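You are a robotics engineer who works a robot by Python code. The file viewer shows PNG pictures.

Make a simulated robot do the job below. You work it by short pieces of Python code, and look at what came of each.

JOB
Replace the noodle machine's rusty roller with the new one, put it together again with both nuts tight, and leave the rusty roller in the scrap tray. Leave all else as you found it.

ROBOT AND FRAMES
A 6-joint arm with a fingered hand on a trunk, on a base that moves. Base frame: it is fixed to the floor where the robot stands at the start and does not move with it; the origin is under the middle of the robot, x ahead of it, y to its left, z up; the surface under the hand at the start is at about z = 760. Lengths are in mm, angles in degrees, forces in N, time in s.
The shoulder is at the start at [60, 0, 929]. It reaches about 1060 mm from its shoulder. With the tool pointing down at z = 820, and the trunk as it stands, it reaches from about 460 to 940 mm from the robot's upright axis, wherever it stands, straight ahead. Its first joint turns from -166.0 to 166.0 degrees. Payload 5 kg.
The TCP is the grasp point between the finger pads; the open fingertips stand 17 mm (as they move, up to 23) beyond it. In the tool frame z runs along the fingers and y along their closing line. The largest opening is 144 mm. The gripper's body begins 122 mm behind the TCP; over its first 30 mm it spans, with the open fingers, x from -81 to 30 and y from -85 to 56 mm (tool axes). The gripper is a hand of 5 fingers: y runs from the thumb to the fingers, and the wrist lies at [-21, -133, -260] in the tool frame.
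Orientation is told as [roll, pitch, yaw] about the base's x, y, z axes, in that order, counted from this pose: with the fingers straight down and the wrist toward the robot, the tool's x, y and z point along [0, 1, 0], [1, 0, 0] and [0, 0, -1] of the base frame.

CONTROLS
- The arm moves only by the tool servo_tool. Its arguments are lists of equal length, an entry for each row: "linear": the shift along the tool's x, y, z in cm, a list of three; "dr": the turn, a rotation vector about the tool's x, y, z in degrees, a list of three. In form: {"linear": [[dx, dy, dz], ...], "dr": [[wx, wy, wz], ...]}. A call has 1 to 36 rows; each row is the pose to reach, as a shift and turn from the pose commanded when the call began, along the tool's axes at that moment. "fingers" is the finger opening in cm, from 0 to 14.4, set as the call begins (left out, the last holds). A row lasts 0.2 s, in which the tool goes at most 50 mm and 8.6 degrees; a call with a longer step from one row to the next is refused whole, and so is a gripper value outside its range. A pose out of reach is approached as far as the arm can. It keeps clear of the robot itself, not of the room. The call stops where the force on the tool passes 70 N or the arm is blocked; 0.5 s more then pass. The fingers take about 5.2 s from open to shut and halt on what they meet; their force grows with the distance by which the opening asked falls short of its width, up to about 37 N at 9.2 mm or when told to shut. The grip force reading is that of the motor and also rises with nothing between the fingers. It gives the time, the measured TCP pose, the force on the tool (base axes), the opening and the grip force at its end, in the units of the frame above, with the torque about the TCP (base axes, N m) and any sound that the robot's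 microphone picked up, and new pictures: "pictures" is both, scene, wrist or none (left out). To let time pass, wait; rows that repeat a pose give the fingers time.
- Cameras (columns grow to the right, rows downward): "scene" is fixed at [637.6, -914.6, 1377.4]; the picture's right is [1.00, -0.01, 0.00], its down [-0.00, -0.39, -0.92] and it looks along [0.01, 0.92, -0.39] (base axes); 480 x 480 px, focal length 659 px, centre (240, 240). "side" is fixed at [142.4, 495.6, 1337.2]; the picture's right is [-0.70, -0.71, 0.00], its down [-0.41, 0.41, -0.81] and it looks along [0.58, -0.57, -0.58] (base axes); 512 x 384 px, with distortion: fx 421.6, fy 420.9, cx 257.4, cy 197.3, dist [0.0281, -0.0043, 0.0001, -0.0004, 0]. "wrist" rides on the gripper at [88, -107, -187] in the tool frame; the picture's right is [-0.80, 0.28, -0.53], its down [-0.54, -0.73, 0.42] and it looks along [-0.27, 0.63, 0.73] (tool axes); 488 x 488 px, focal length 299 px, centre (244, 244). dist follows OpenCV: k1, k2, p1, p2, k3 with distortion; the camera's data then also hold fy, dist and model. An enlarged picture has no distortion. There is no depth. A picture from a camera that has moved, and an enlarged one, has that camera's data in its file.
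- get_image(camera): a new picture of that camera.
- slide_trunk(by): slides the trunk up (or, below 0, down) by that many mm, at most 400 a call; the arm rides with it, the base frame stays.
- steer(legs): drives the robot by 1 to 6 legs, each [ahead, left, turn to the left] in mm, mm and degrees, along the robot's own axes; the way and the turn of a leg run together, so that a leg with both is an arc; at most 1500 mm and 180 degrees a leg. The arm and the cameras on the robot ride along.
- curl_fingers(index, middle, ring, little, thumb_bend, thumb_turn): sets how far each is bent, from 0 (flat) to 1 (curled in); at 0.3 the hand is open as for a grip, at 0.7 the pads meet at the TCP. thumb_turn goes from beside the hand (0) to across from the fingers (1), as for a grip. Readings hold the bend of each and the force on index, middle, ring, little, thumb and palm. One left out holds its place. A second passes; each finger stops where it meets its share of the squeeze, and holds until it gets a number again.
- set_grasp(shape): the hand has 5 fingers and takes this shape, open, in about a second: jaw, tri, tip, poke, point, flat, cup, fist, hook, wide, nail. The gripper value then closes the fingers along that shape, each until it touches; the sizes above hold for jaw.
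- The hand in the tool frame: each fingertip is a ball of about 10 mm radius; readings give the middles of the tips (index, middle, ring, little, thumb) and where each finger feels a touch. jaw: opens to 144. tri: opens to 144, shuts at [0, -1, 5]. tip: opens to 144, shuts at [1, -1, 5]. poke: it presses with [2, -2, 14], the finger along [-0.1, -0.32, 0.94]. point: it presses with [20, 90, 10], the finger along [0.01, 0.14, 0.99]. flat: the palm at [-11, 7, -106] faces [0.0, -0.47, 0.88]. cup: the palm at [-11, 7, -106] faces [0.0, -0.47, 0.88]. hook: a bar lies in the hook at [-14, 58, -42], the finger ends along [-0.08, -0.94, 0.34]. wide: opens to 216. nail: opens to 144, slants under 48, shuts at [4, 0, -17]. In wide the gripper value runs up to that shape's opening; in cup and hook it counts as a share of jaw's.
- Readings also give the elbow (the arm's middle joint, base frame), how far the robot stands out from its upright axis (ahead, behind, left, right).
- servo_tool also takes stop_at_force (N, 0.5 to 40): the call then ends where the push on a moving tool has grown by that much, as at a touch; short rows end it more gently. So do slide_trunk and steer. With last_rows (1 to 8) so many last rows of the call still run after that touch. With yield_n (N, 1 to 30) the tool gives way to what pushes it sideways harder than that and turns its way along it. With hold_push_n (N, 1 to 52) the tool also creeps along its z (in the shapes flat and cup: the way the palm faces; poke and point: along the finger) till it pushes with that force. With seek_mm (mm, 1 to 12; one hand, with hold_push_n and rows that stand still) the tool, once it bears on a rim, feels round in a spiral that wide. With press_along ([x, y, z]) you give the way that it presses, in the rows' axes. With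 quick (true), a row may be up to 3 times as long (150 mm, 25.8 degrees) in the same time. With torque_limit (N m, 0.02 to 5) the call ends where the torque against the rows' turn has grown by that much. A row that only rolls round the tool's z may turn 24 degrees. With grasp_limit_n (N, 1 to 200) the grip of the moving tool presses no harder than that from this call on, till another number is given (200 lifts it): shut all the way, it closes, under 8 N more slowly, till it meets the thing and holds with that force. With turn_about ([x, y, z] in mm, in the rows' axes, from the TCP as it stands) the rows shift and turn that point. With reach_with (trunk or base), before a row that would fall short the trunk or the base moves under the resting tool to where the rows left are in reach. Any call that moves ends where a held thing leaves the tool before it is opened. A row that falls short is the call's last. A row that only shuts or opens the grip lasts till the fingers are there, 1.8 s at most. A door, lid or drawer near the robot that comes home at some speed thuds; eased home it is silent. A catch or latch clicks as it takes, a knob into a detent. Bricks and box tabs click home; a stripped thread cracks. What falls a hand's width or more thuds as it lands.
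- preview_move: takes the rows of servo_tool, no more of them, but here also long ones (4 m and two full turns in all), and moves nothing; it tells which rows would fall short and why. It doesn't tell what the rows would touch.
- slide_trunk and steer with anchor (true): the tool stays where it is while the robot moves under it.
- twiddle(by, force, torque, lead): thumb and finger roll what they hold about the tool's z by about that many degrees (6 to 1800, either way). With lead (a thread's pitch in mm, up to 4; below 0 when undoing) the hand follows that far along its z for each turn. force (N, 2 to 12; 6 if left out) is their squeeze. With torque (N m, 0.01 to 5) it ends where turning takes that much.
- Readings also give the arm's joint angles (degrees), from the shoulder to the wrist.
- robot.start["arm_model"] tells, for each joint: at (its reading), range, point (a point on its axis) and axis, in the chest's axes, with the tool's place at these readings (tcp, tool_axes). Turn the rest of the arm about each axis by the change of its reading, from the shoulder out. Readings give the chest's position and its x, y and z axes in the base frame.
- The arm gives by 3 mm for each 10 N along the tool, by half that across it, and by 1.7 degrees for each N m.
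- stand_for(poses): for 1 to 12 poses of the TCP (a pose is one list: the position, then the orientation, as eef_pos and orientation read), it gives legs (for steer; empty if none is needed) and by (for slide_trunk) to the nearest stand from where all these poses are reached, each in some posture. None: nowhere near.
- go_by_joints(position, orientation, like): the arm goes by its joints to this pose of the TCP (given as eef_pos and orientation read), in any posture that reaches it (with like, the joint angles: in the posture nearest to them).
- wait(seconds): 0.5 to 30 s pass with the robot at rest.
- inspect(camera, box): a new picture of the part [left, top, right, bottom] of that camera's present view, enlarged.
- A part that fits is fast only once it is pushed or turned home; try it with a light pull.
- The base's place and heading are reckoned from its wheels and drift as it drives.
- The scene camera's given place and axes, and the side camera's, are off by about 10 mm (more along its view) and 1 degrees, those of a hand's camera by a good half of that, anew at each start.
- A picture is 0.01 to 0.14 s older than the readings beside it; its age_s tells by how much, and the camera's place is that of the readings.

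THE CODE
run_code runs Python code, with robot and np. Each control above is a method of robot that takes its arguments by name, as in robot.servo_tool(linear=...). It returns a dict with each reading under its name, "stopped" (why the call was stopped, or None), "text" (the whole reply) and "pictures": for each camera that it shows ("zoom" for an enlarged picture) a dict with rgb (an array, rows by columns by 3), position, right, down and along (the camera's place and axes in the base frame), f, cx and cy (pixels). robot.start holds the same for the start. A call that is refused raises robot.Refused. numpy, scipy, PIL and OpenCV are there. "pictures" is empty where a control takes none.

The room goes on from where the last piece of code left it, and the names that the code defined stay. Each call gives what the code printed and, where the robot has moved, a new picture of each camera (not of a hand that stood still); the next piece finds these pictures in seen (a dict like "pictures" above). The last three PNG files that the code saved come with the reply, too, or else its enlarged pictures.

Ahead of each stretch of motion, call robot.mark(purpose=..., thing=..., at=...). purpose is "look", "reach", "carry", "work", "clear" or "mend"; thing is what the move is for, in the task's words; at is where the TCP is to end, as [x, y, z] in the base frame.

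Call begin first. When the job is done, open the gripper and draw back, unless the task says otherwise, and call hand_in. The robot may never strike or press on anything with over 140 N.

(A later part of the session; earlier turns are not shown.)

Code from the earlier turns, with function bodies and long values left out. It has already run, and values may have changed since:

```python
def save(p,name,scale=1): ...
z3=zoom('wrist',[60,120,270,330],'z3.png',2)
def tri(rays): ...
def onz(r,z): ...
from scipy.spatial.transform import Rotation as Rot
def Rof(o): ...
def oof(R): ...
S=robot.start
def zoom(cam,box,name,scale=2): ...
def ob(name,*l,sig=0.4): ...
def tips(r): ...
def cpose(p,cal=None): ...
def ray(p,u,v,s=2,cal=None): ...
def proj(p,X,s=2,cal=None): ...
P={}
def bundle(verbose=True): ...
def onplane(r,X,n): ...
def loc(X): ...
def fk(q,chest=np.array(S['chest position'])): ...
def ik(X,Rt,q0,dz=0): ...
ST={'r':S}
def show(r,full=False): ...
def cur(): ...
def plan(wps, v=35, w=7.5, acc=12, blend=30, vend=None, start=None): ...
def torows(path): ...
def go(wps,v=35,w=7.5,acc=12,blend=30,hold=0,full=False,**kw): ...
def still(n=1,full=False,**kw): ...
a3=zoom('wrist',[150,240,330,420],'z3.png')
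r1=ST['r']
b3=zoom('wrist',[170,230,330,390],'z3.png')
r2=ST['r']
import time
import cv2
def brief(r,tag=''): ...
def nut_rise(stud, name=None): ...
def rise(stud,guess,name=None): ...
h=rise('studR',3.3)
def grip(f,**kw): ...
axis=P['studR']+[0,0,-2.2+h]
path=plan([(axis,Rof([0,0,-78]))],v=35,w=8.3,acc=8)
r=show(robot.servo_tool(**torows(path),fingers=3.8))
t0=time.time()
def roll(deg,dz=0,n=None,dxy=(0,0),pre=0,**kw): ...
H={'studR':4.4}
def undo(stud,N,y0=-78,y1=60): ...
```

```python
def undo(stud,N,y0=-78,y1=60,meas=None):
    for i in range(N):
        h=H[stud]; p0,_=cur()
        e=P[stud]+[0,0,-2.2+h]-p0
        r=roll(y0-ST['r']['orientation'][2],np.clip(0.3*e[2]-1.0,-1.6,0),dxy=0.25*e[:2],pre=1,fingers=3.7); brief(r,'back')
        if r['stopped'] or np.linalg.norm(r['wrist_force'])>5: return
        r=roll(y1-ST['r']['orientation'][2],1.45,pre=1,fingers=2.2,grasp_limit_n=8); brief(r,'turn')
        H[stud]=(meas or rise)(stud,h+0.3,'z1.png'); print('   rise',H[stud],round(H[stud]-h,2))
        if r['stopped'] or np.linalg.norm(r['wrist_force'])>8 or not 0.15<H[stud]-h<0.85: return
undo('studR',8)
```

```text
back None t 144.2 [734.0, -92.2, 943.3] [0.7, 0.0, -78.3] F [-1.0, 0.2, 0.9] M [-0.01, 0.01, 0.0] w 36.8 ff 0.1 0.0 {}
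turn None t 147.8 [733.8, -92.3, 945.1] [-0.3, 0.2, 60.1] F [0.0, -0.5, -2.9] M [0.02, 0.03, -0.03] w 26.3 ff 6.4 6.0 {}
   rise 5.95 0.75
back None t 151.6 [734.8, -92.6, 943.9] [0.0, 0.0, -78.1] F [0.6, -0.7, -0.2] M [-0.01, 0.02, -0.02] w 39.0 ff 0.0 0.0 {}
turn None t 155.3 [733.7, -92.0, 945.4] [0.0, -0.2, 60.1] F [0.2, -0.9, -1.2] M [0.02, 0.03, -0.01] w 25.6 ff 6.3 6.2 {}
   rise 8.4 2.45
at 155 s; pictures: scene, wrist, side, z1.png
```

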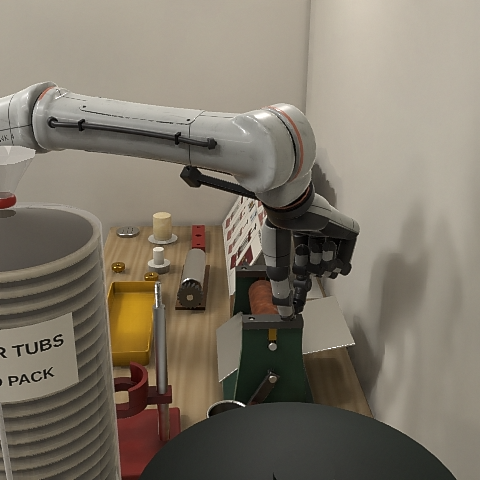

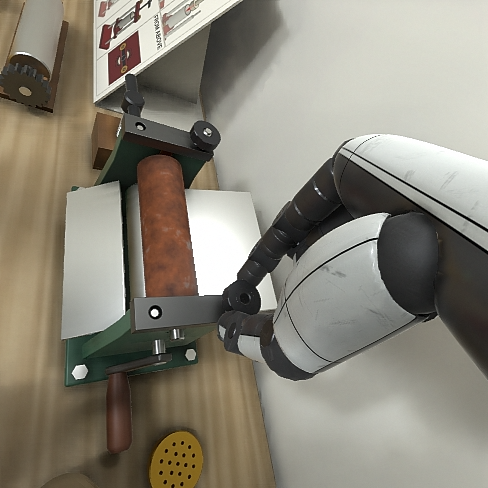

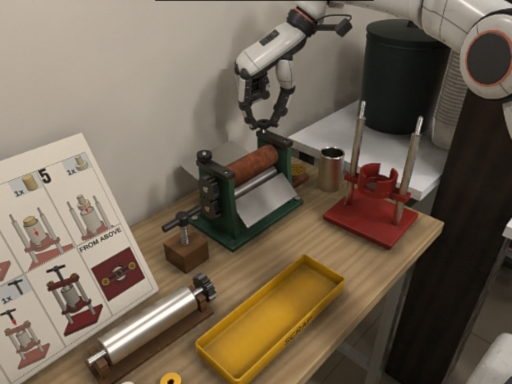

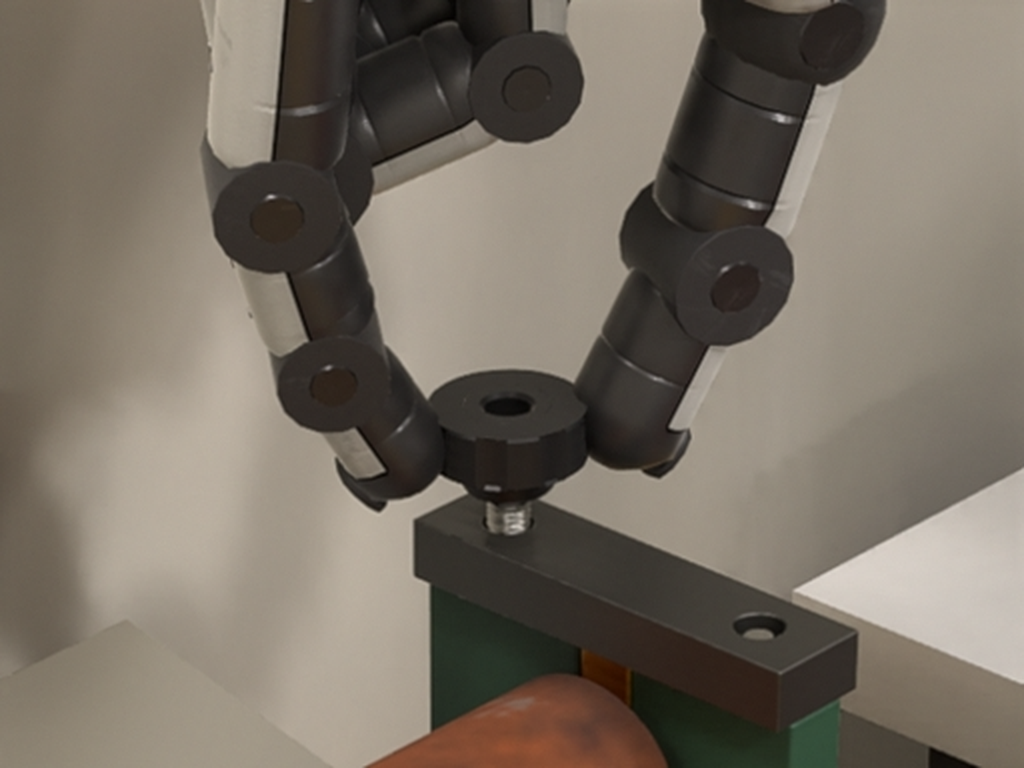

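```python
p0,Rc=cur()
NUTR=np.array([553,115,781.]); RNT=Rof([0,0,-10])
robot.mark(purpose='carry',thing='right nut to the table',at=NUTR.tolist())
r=go([(p0+[0,0,16],Rc,6),(p0+[0,0,40],Rc,15),([590,85,965],Rof([0,0,5])),([553,115,880],RNT),([553,115,792],RNT)],v=35,w=8,acc=6,blend=45)
c=proj({**S['pictures']['side'],'cam':'side'},NUTR,1)
def look(X,cams=('side','scene','wrist'),half=40):
    out={}
    for i,c in enumerate(cams):
        if c=='wrist':
            p=robot.get_image(camera='wrist')['pictures']['wrist']; hh=half*2
        else: p=S['pictures'][c]; hh=half
        u=proj({**p,'cam':c},X,1); Hh,W=np.asarray(p['rgb']).shape[:2]
        hx,hy=(hh*1.07,hh*0.8) if c=='side' else (hh,hh)
        u=np.clip(u,[hx,hy],[W-hx,Hh-hy])
        out[c]=zoom(c,[u[0]-hx,u[1]-hy,u[0]+hx,u[1]+hy],f'z{i+1}.png')
    return out
L1=look(NUTR+[0,0,5])
```

```text
rows 22
{'stopped': None, 'time': 160.2, 'eef_pos': [552.0, 115.5, 791.3], 'orientation': [-0.4, -0.2, -9.8], 'wrist_force': [-0.4, -0.4, 0.4], 'moment': [-0.01, -0.01, 0.05], 'width': 27.3, 'grip_force': 8.0, 'finger forces': [6.3, 0.0, 0.0, 0.0, 6.2, 0.0], 'fingertips': [[0.5, 21.2, 5.2], [-12.4, -3.3, -83.7], [-36.3, -5.5, -92.3], [-51.8, -8.7, -100.7], [0.2, -23.8, 4.3]], 'joint angles': [-18.4, -0.8, 0.0, 130.4, -53.4, 27.1, 60.2]}
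{'touch': [[1.3, 12.9, 4.9], None, None, None, [0.0, -13.9, 3.8]], "joints allow a turn about the tool's z of": [200.0, -10.0]}
at 160 s; pictures: scene, wrist, side, z1.png, z2.png, z3.png
```

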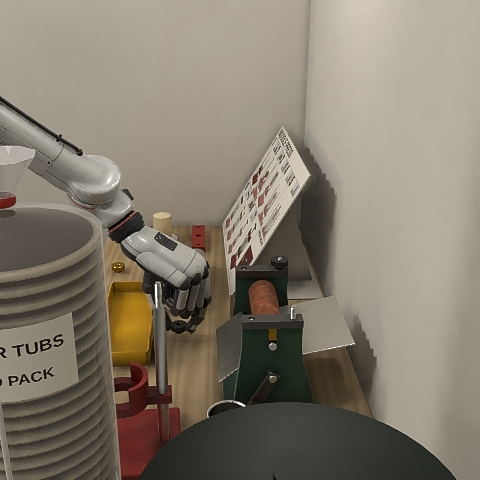

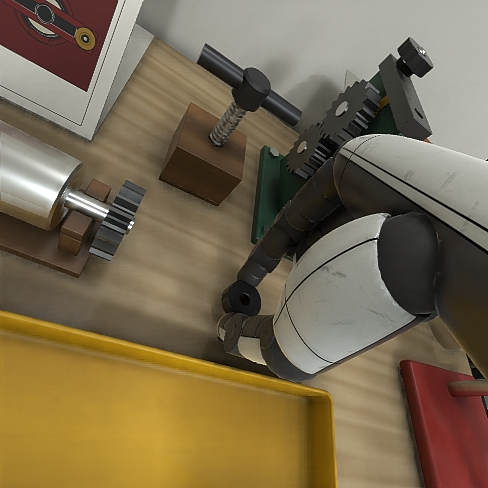

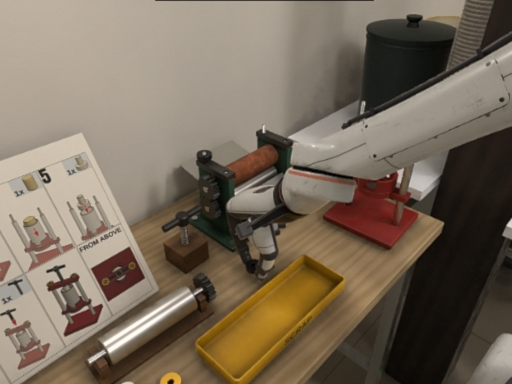

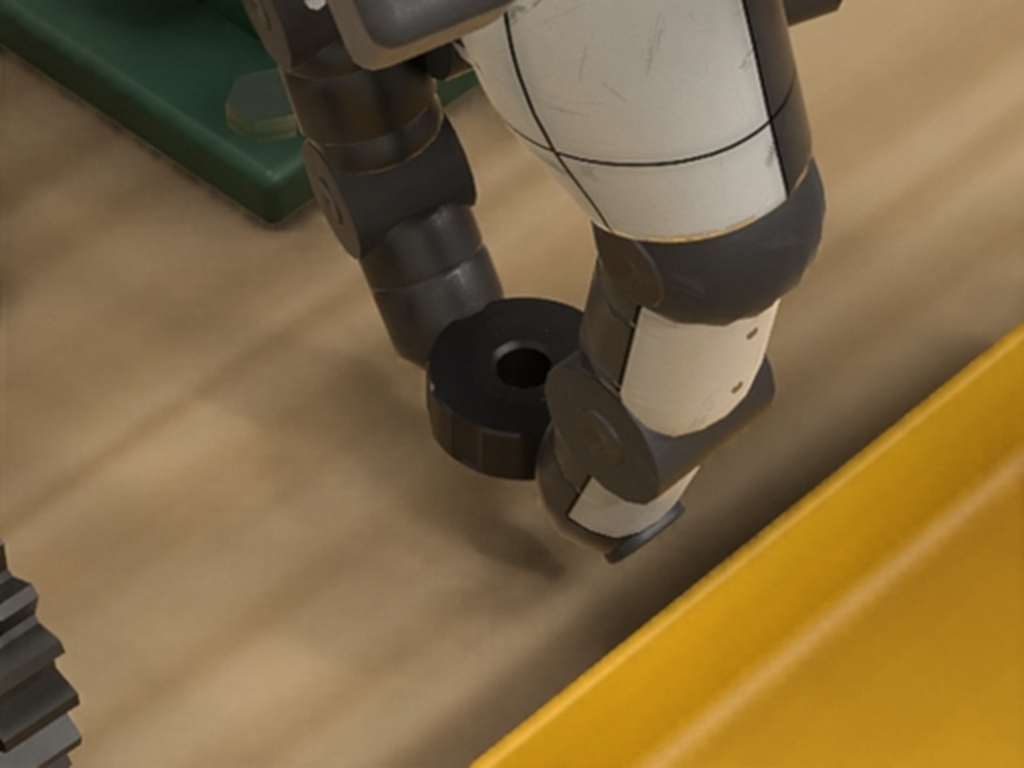

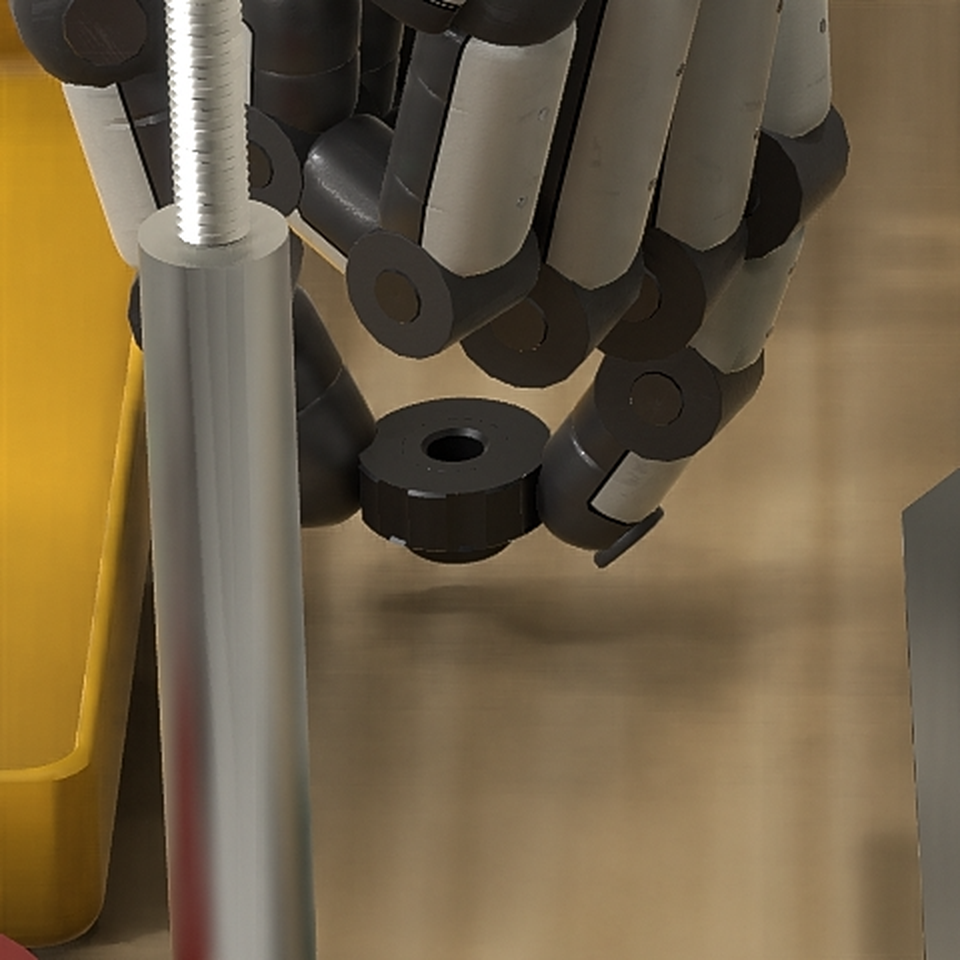

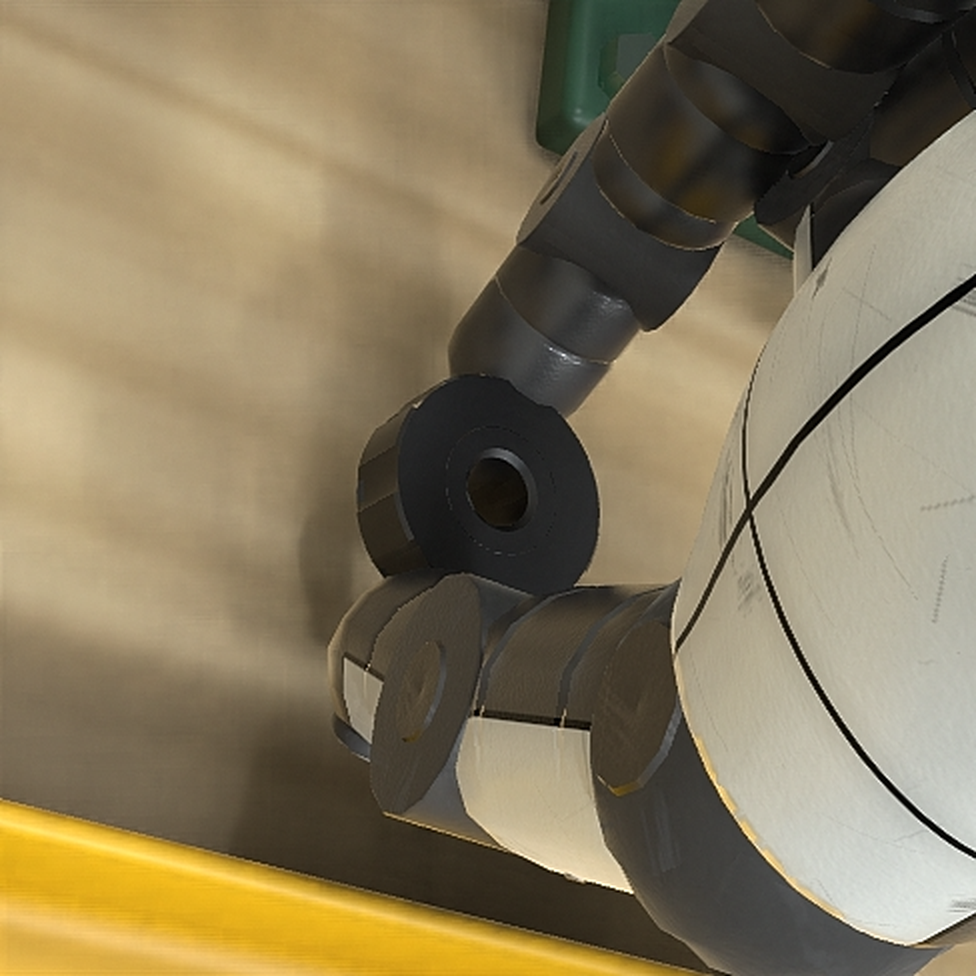

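```python
print(tri([ray(L1['side'],523,365),ray(L1['scene'],455,445),ray(L1['wrist'],500,488)]))
G1=zoom('wrist',[280,70,400,190],'z1.png')
G2=zoom('wrist',[0,130,170,300],'z3.png')
p0,Rc=cur()
r=go([(p0+[0,0,-20],Rc)],v=2,acc=3,stop_at_force=2.5)
L2=zoom('scene',[140,288,220,368],'z2.png')
```

```text
(array([549.7, 116.3, 792.6]), [0.9, 0.5, 1.2])
rows 11
{'stopped': "stopped in row 9: the force on the tool changed by as much as was asked; the commanded pose now lies on the row's line, as far along as the tool got", 'time': 162.5, 'eef_pos': [552.8, 115.0, 777.8], 'orientation': [-0.4, -0.2, -9.9], 'wrist_force': [1.5, 0.2, 0.2], 'moment': [-0.01, -0.01, 0.0], 'width': 27.8, 'grip_force': 7.9, 'finger forces': [6.4, 0.0, 0.0, 0.1, 6.5, 0.0], 'fingertips': [[0.5, 21.2, 5.2], [-12.4, -3.3, -83.7], [-36.3, -5.5, -92.3], [-51.8, -8.7, -100.7], [0.2, -23.8, 4.3]], 'joint angles': [-18.2, 0.7, 0.0, 131.1, -56.6, 25.4, 64.5]}
{'touch': [[0.9, 12.7, 4.9], None, None, None, [0.2, -14.9, 3.8]], "joints allow a turn about the tool's z of": [190.0, -10.0], 'stopped in row 9': "the force on the tool changed by as much as was asked; the commanded pose now lies on the row's line, as far along as the tool got"}
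at 163 s; pictures: scene, wrist, side, z1.png, z3.png, z2.png
```

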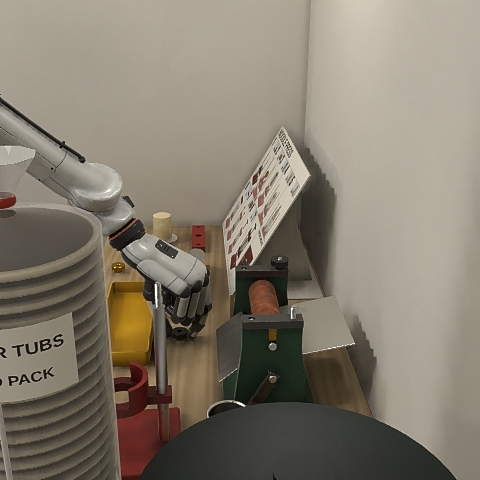

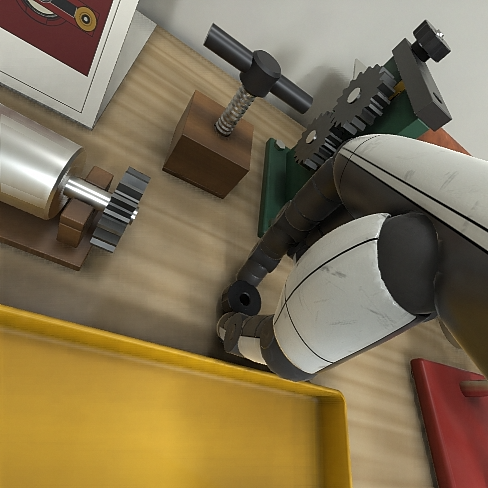

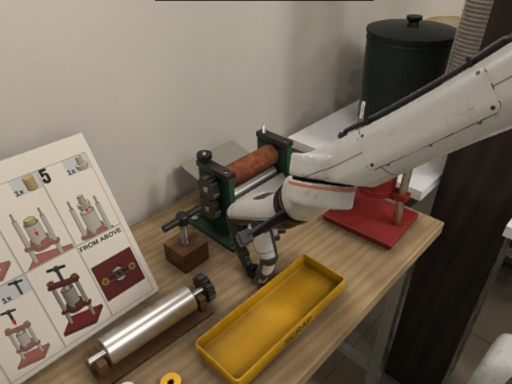

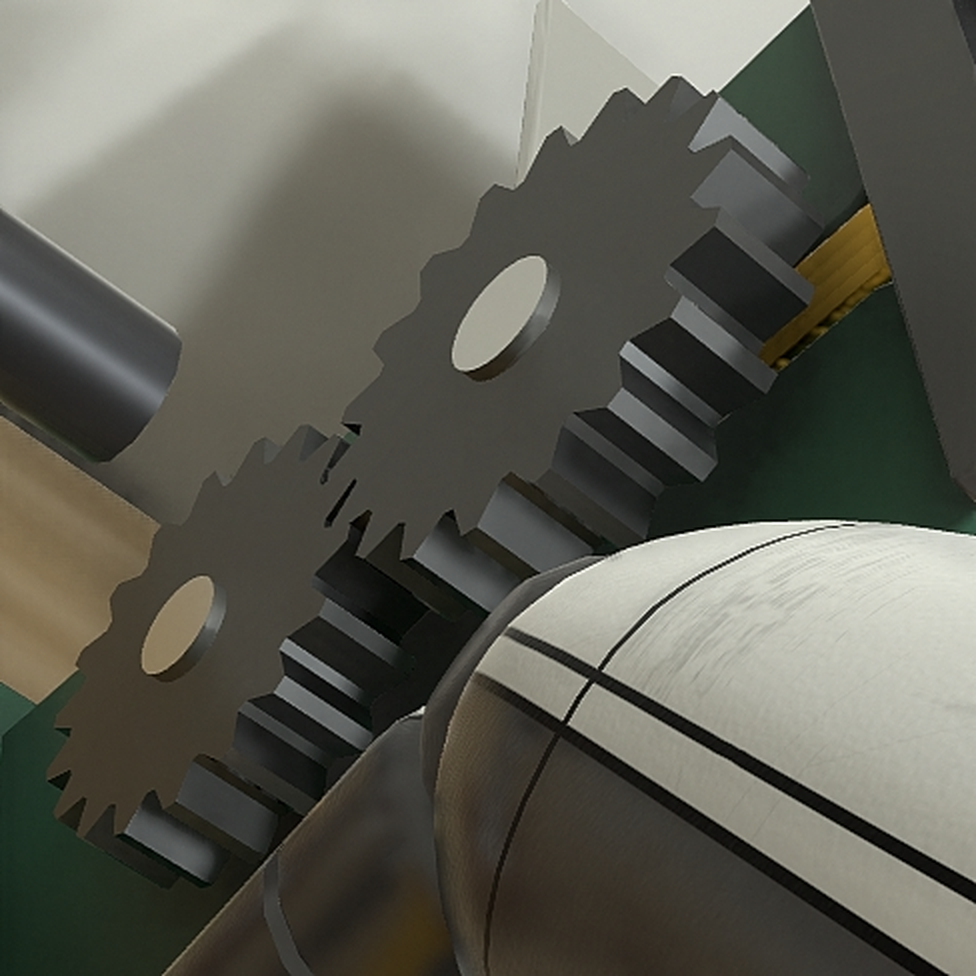

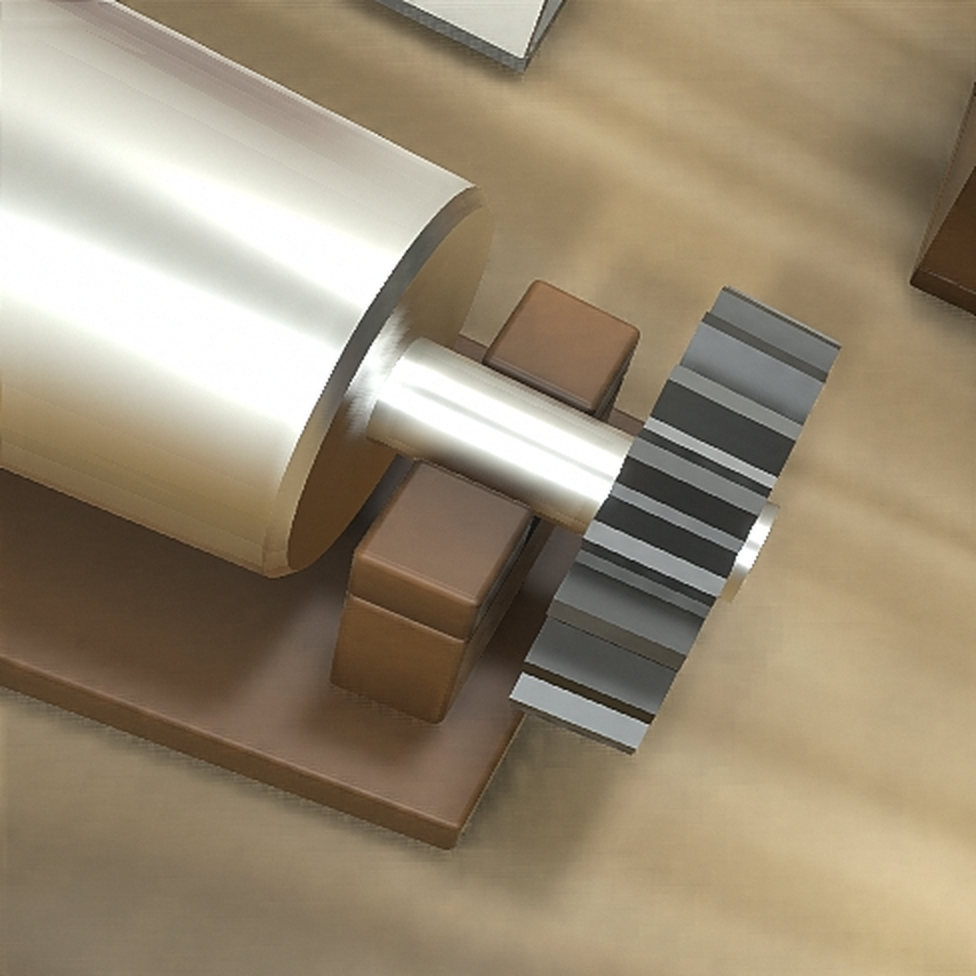

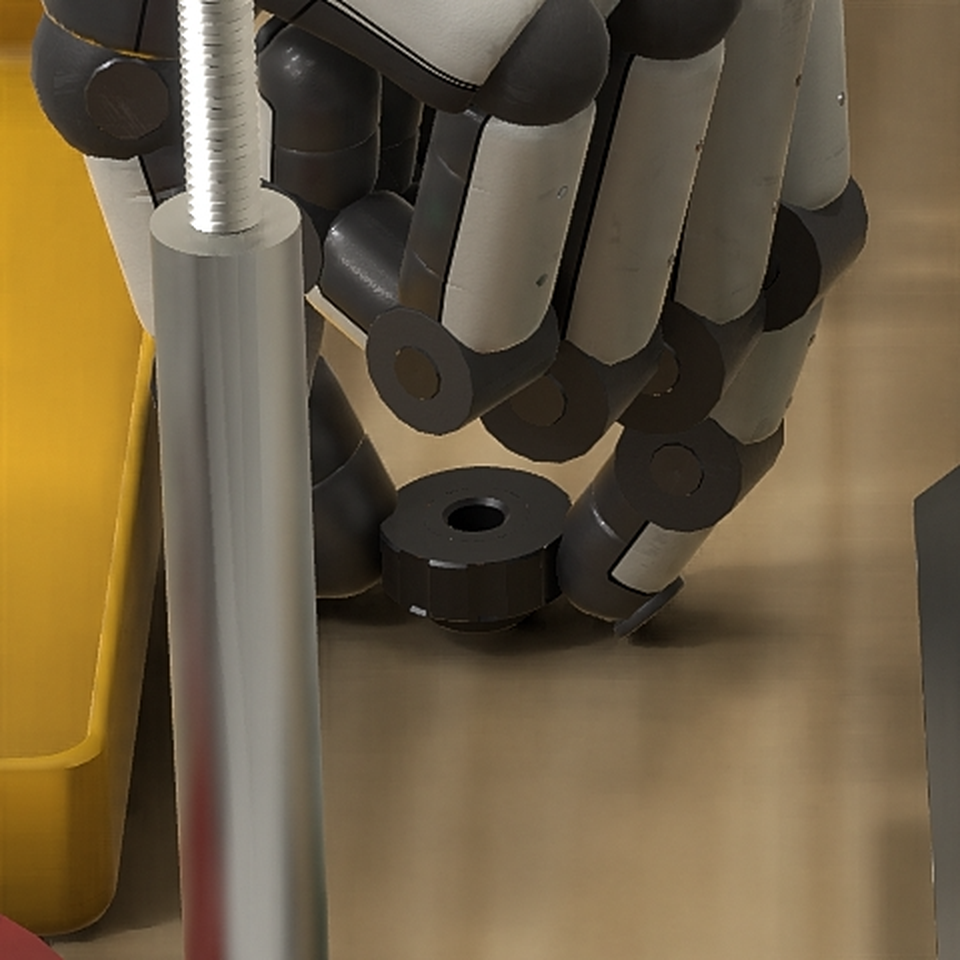

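```python
p0,Rc=cur()
robot.mark(purpose='clear',thing='right nut on the table',at=(p0+[0,0,30]).tolist())
brief(grip(4.2),'open')
tgt=P['studL']+[0,0,0.2]
robot.mark(purpose='reach',thing='left nut of the noodle machine',at=tgt.tolist())
RB=Rof([0,0,-78])
r=go([(p0+[0,0,40],Rc,18),([575,105,985],Rof([0,0,-35])),(tgt+[0,0,55],RB),(tgt+[0,0,14],RB,12)],v=35,w=8,acc=6,blend=60)
L3=look(P['studL'])
print(tgt,r['stands out'])
```

```text
open None t 164.0 [552.9, 115.1, 778.0] [-0.4, -0.2, -9.9] F [0.8, 0.0, 0.6] M [0.01, 0.02, -0.01] w 43.8 ff 0.0 0.6 {}
rows 20
{'stopped': None, 'time': 169.0, 'eef_pos': [727.2, 75.8, 954.2], 'orientation': [-0.2, 0.4, -77.9], 'wrist_force': [-0.3, 0.4, 0.1], 'moment': [0.02, 0.02, -0.04], 'width': 44.9, 'grip_force': 0.1, 'finger forces': [0.1, 0.1, 0.0, 0.1, 0.1, 0.0], 'fingertips': [[0.6, 32.6, 5.2], [-11.6, -5.7, -67.2], [-35.1, -9.9, -77.9], [-51.7, -10.4, -88.9], [-0.2, -32.3, 3.4]], 'joint angles': [-17.9, 35.6, 0.0, 56.6, -72.9, 111.9, 59.4]}
{"joints allow a turn about the tool's z of": [20.0, -170.0]}
[725.5  78.1 941.3] [805.0, 319.0, 319.0, 319.0]
at 169 s; pictures: scene, wrist, side, z1.png, z2.png, z3.png
```

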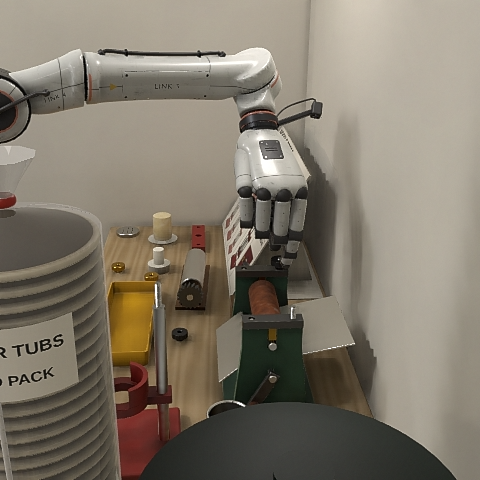

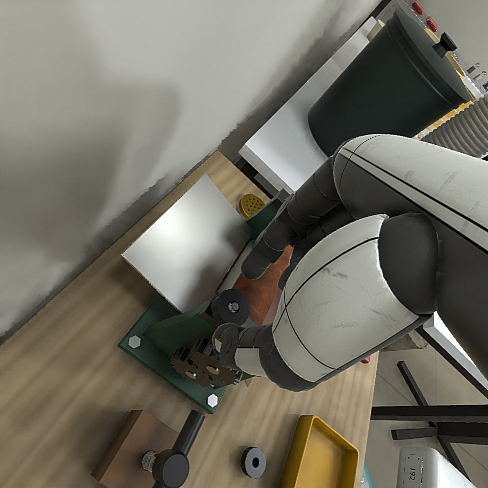

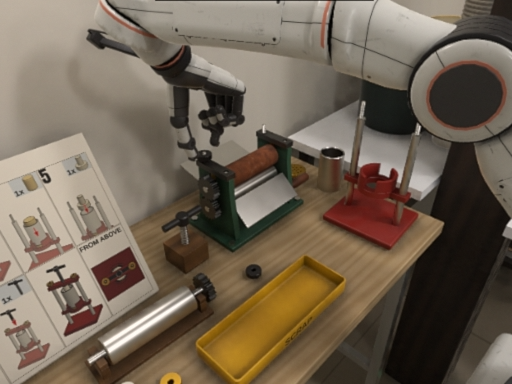

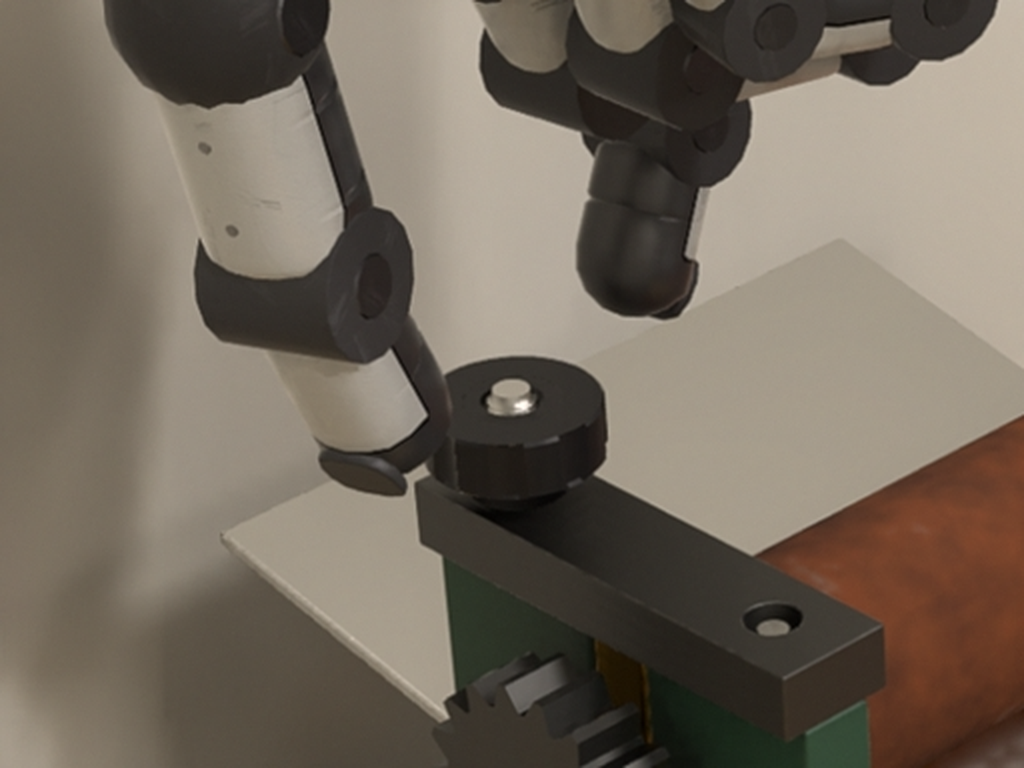

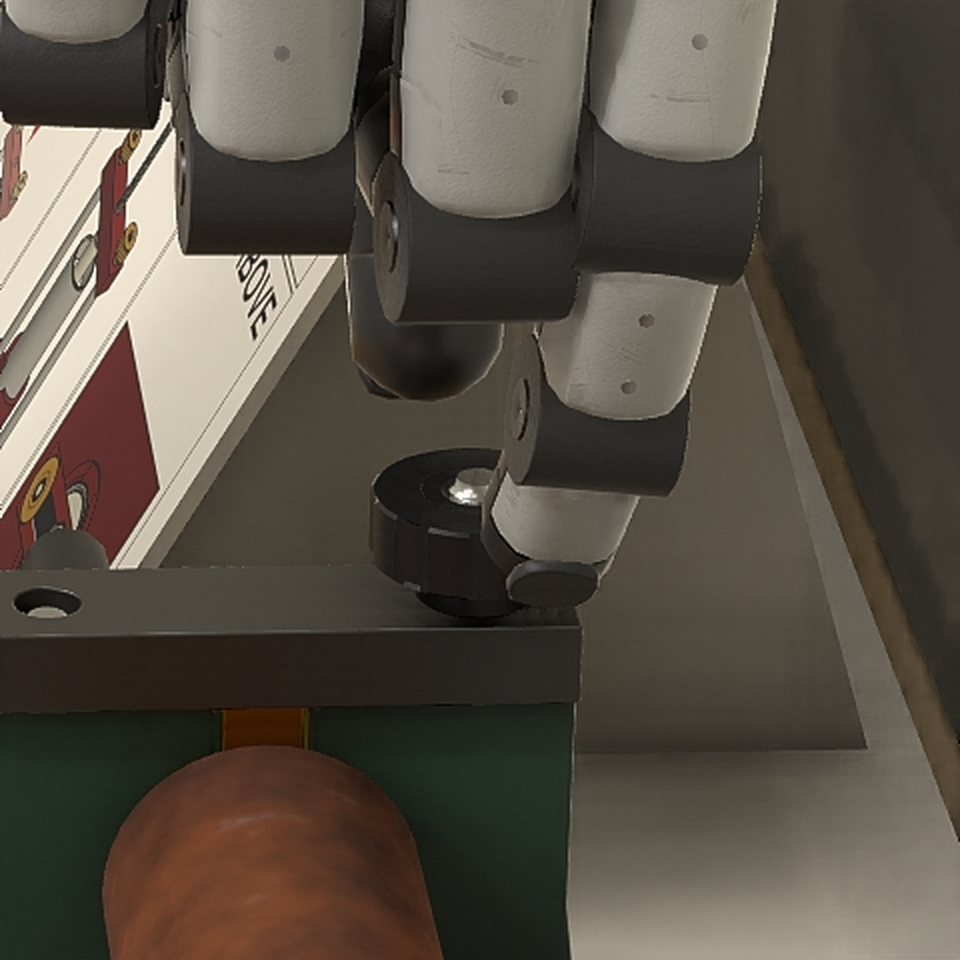

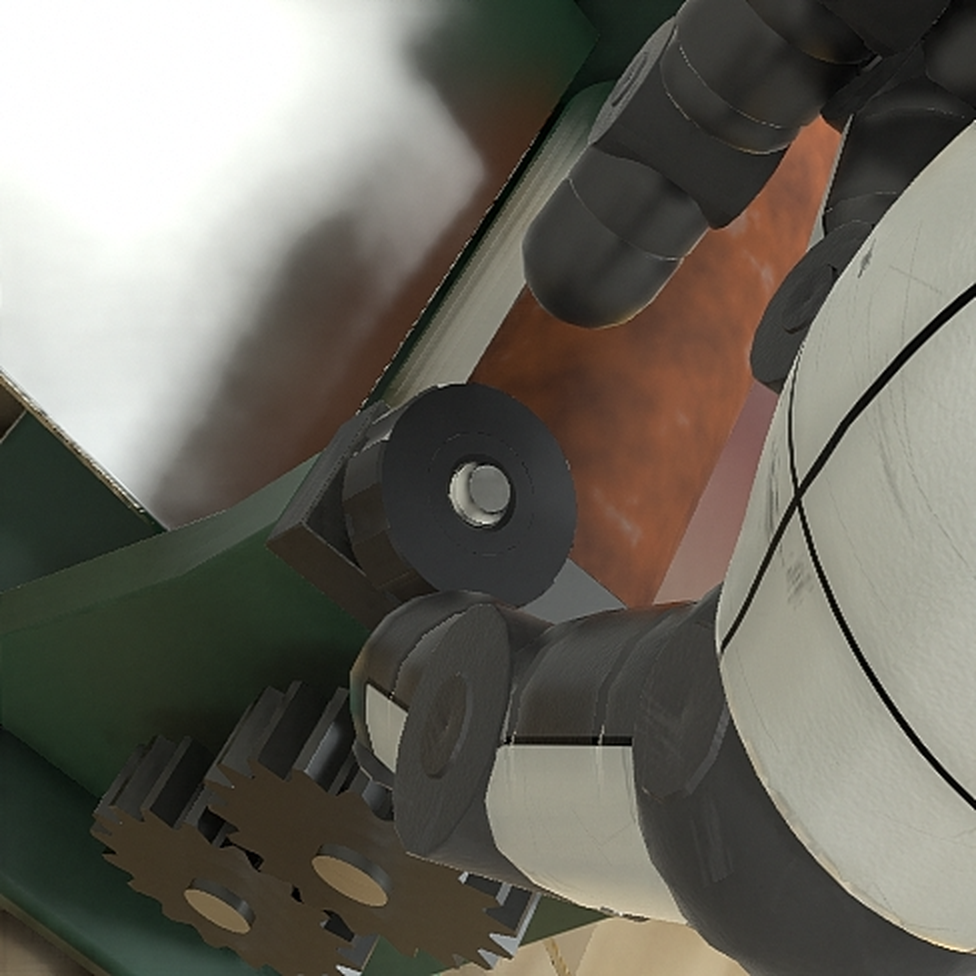

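```python
CAMS_T=[]
def camlog(r=None,p=None):
    r=r or ST['r']; p=p or robot.get_image(camera='wrist')['pictures']['wrist']
    M=np.array([p['right'],p['down'],p['along']],float).T
    CAMS_T.append((M.T@(np.array(r['eef_pos'])-p['position']), M.T@Rof(r['orientation'])))
    t=np.mean([c[0] for c in CAMS_T],0); Rm=Rot.from_matrix(np.array([c[1] for c in CAMS_T])).mean().as_matrix()
    U,_,Vt=np.linalg.svd(M@Rm)
    return np.array(p['position'])+M@t, U@Vt
for r_,p_ in ((S,z3),(r1,a3),(r2,b3)): camlog(r_,p_)
pc,Rcam=camlog(); print(pc,oof(Rcam),cur()[0],[c[0] for c in CAMS_T])
H['studL']=rise('studL',0.3); print('rise0',H['studL'])
r=go([(tgt+0.5*(cur()[0]-pc),RB)],v=6,acc=4,fingers=3.7)
print(camlog()[0])
robot.mark(purpose='work',thing='left nut: unscrew',at=(tgt+[0,0,6]).tolist())
print(robot.preview_move(linear=[[0,0,0]],dr=[[0,0,-138]])['text'])
brief(grip(2.0,grasp_limit_n=18),'close'); print(camlog()[0])
brief(roll(138,0.6,n=14),'turn'); print(camlog()[0])
H['studL']=rise('studL',0.7,'z1.png'); print(H)
```

```text
[727.1  76.4 955.5] [ -0.2   0.4 -78. ] [727.2  75.8 954.2] [array([  0.5,  49.8, 227.1]), array([  0.7,  49. , 226.1]), array([ -0.8,  49.9, 227.7]), array([ -0.5,  49.8, 228.7])]
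rise0 0.7
rows 4
{'stopped': None, 'time': 170.2, 'eef_pos': [724.0, 77.8, 939.9], 'orientation': [0.2, -0.3, -77.9], 'wrist_force': [1.0, 0.4, 0.0], 'moment': [-0.01, -0.01, -0.01], 'width': 40.5, 'grip_force': 0.0, 'finger forces': [0.0, 0.0, 0.1, 0.0, 0.1, 0.1], 'fingertips': [[0.7, 27.4, 4.6], [-11.6, -5.7, -67.2], [-36.0, -9.9, -79.1], [-51.7, -10.4, -88.9], [-0.6, -29.3, 3.8]], 'joint angles': [-18.4, 34.6, 0.0, 60.3, -72.0, 108.9, 63.1]}
{"joints allow a turn about the tool's z of": [20.0, -180.0]}
[725.2  77.6 940.5]
every row is in reach
fingertips at the last pose, as now bent (base frame): [[738.0, 103.0, 935.0], [732.0, 68.0, 1008.0], [750.0, 53.0, 1020.0], [764.0, 43.0, 1029.0], [710.0, 54.0, 937.0]]
close None t 171.5 [724.4, 77.7, 939.5] [0.0, -0.2, -77.9] F [-0.1, -1.5, -0.1] M [-0.05, 0.02, -0.01] w 26.8 ff 15.9 14.1 {}
[725.4  77.5 940. ]
turn None t 174.8 [728.1, 77.7, 941.3] [-0.4, 0.0, 60.0] F [5.9, -1.2, -0.6] M [0.03, -0.07, -0.02] w 25.7 ff 14.2 13.4 {}
[729.   76.1 940.7]
{'studR': 8.4, 'studL': 1.1}
at 175 s; pictures: scene, wrist, side, z1.png
```

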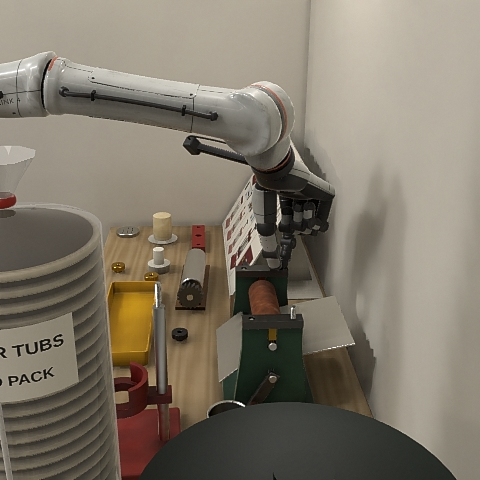

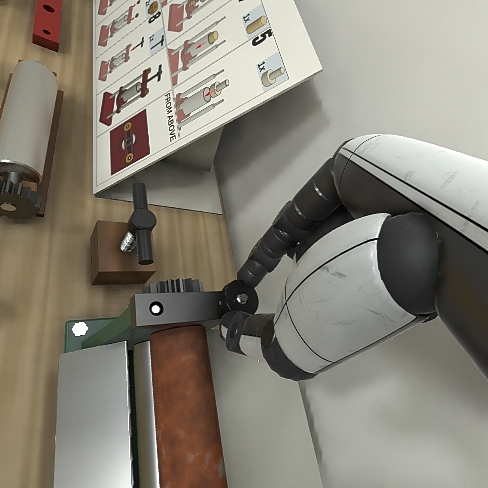

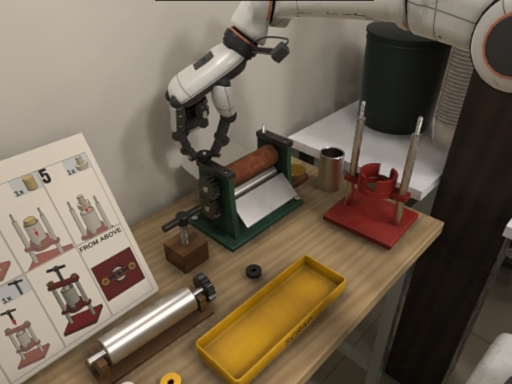

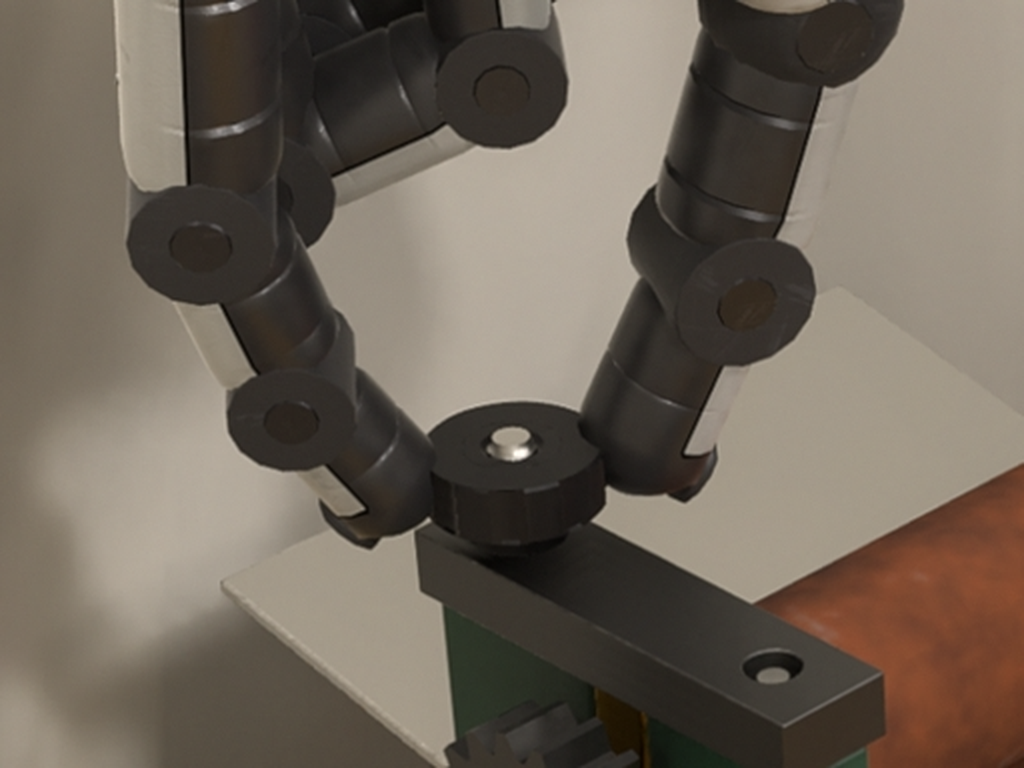

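```python
def undo(stud,N,y0=-78,y1=60,e=np.zeros(3)):
    for i in range(N):
        h=H[stud]
        up=0.5 if h<4.6 else 1.5
        r=roll(y0-ST['r']['orientation'][2],e[2],dxy=e[:2],pre=1,fingers=3.7); brief(r,'back')
        if r['stopped'] or np.linalg.norm(r['wrist_force'])>5: return
        pm=(cur()[0]+camlog()[0])/2
        e=0.4*(P[stud]+[0,0,max(0.8,-1.8+h)]-pm); e[2]-=up-0.47
        r=roll(y1-ST['r']['orientation'][2],up,pre=1,fingers=2.2,grasp_limit_n=8); brief(r,'turn')
        H[stud]=rise(stud,h+0.3,'z1.png'); print('   rise',H[stud],round(H[stud]-h,2),pm)
        if r['stopped'] or np.linalg.norm(r['wrist_force'])>8 or not 0.15<H[stud]-h<0.9: return e
    return e
e=undo('studL',5,e=np.array([0,0,1.5]))
```

```text
back None t 180.0 [724.2, 78.2, 943.5] [0.2, -0.3, -78.0] F [0.4, -0.6, 0.7] M [0.03, -0.04, 0.0] w 38.0 ff 0.0 0.0 {}
turn None t 183.6 [726.8, 78.3, 942.4] [-0.8, 0.2, 59.8] F [0.8, 0.0, -2.7] M [-0.03, 0.01, -0.02] w 26.6 ff 6.2 5.2 {}
   rise 1.5 0.4 [724.3  79.  943.1]
back None t 187.5 [724.4, 78.6, 941.7] [0.1, -0.5, -77.9] F [-0.3, 0.0, 0.3] M [0.01, -0.02, -0.04] w 36.1 ff 0.0 0.0 {}
turn None t 191.0 [726.2, 78.0, 942.6] [-0.4, 0.0, 60.1] F [0.1, -0.3, -0.8] M [0.02, -0.02, -0.02] w 25.0 ff 5.4 5.8 {}
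   rise 1.85 0.35 [725.1  79.1 942.3]
back None t 194.7 [725.8, 77.2, 942.6] [0.2, -0.3, -78.0] F [-0.6, -0.4, -0.3] M [-0.02, -0.01, 0.04] w 37.4 ff 0.1 0.0 {}
turn None t 198.2 [728.0, 78.6, 943.5] [-0.5, 0.1, 60.1] F [1.8, -1.9, 0.3] M [0.0, 0.01, -0.01] w 24.5 ff 5.6 6.3 {}
   rise 2.55 0.7 [725.9  78.8 943.1]
back None t 201.9 [724.9, 78.9, 943.9] [0.5, -0.1, -78.5] F [0.2, 0.1, 0.0] M [0.01, -0.05, -0.03] w 36.3 ff 0.0 0.1 {}
turn None t 205.3 [725.0, 77.3, 941.6] [-1.0, 0.0, 60.7] F [4.6, -0.7, -0.4] M [-0.03, 0.06, 0.02] w 24.7 ff 6.3 4.6 {}
   rise 2.95 0.4 [725.2  79.1 943.6]
back None t 209.9 [725.8, 77.7, 942.1] [0.1, -0.1, -78.7] F [-0.5, 0.0, -0.1] M [0.0, -0.01, 0.0] w 38.0 ff 0.0 0.0 {}
turn None t 213.2 [726.2, 77.7, 942.6] [-0.9, 0.0, 60.5] F [5.5, 2.6, -0.1] M [0.04, -0.04, -0.05] w 24.5 ff 7.7 3.2 {}
   rise 3.35 0.4 [725.4  78.  942.3]
at 213 s; pictures: scene, wrist, side, z1.png
```

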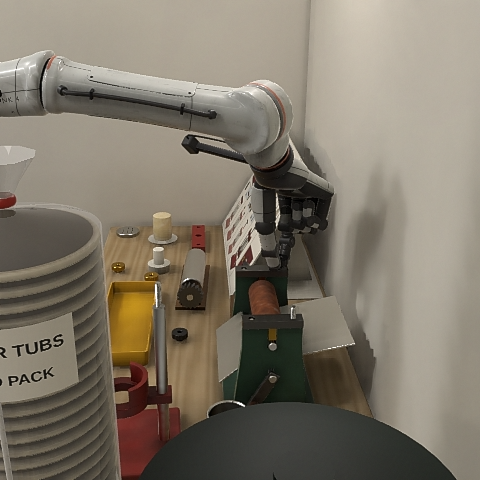

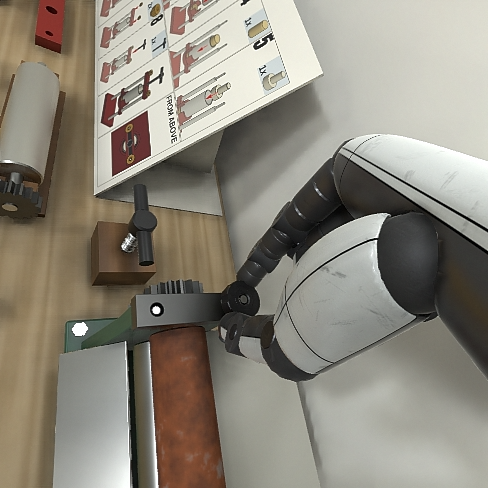

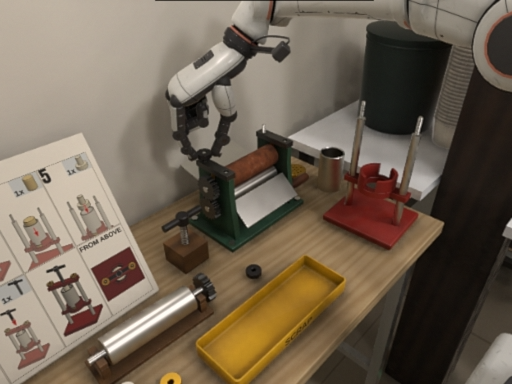

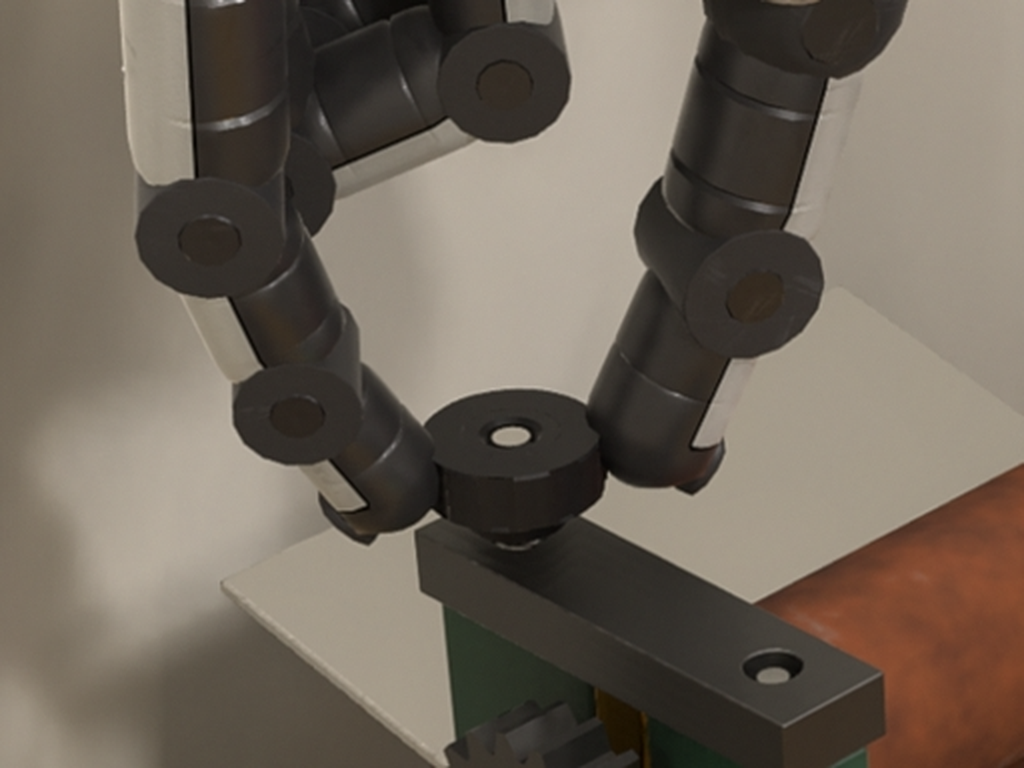

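```python
print(ST['r']['text'],e)
L3=look(P['studL'],cams=('scene','wrist'))
```

```text
time: 213.2
eef_pos: [726.2, 77.7, 942.6]
orientation: [-0.9, 0.0, 60.5]
wrist_force: [5.5, 2.6, -0.1]
moment: [0.04, -0.04, -0.05]
width: 24.5
grip_force: 8.6
shape: tip
bend: [0.63, 1.0, 1.0, 1.0, 0.62, 1.0]
finger forces: [7.7, 0.1, 0.0, 0.0, 3.2, 0.0]
fingertips: [[-0.2, 21.5, 6.1], [-11.9, -2.9, -83.7], [-35.9, -6.2, -92.7], [-53.1, -7.1, -100.0], [-1.0, -23.5, 3.1]]
touch: [[-0.9, 14.3, 6.4], -, -, -, [0.3, -14.2, 3.3]]
joint angles: [4.5, 28.4, 0.0, 69.4, 12.8, 80.6, -97.8]
elbow: [261.4, -15.2, 1222.9]
joints allow a turn about the tool's z of: [160.0, -40.0]
trunk travel left (down, up): [-338.0, 252.0]
robot x, y, heading: [-1.8, 2.5, -0.2]
stands out: [817.0, 319.0, 319.0, 319.0]
chest position: [3.7, 0.2, 928.8]
chest axes: [[1.0, 0.0001, -0.0021], [-0.0001, 1.0, -0.0005], [0.0021, 0.0005, 1.0]] [ 0.   0.1 -0. ]
at 213 s; pictures: z1.png, z2.png
```

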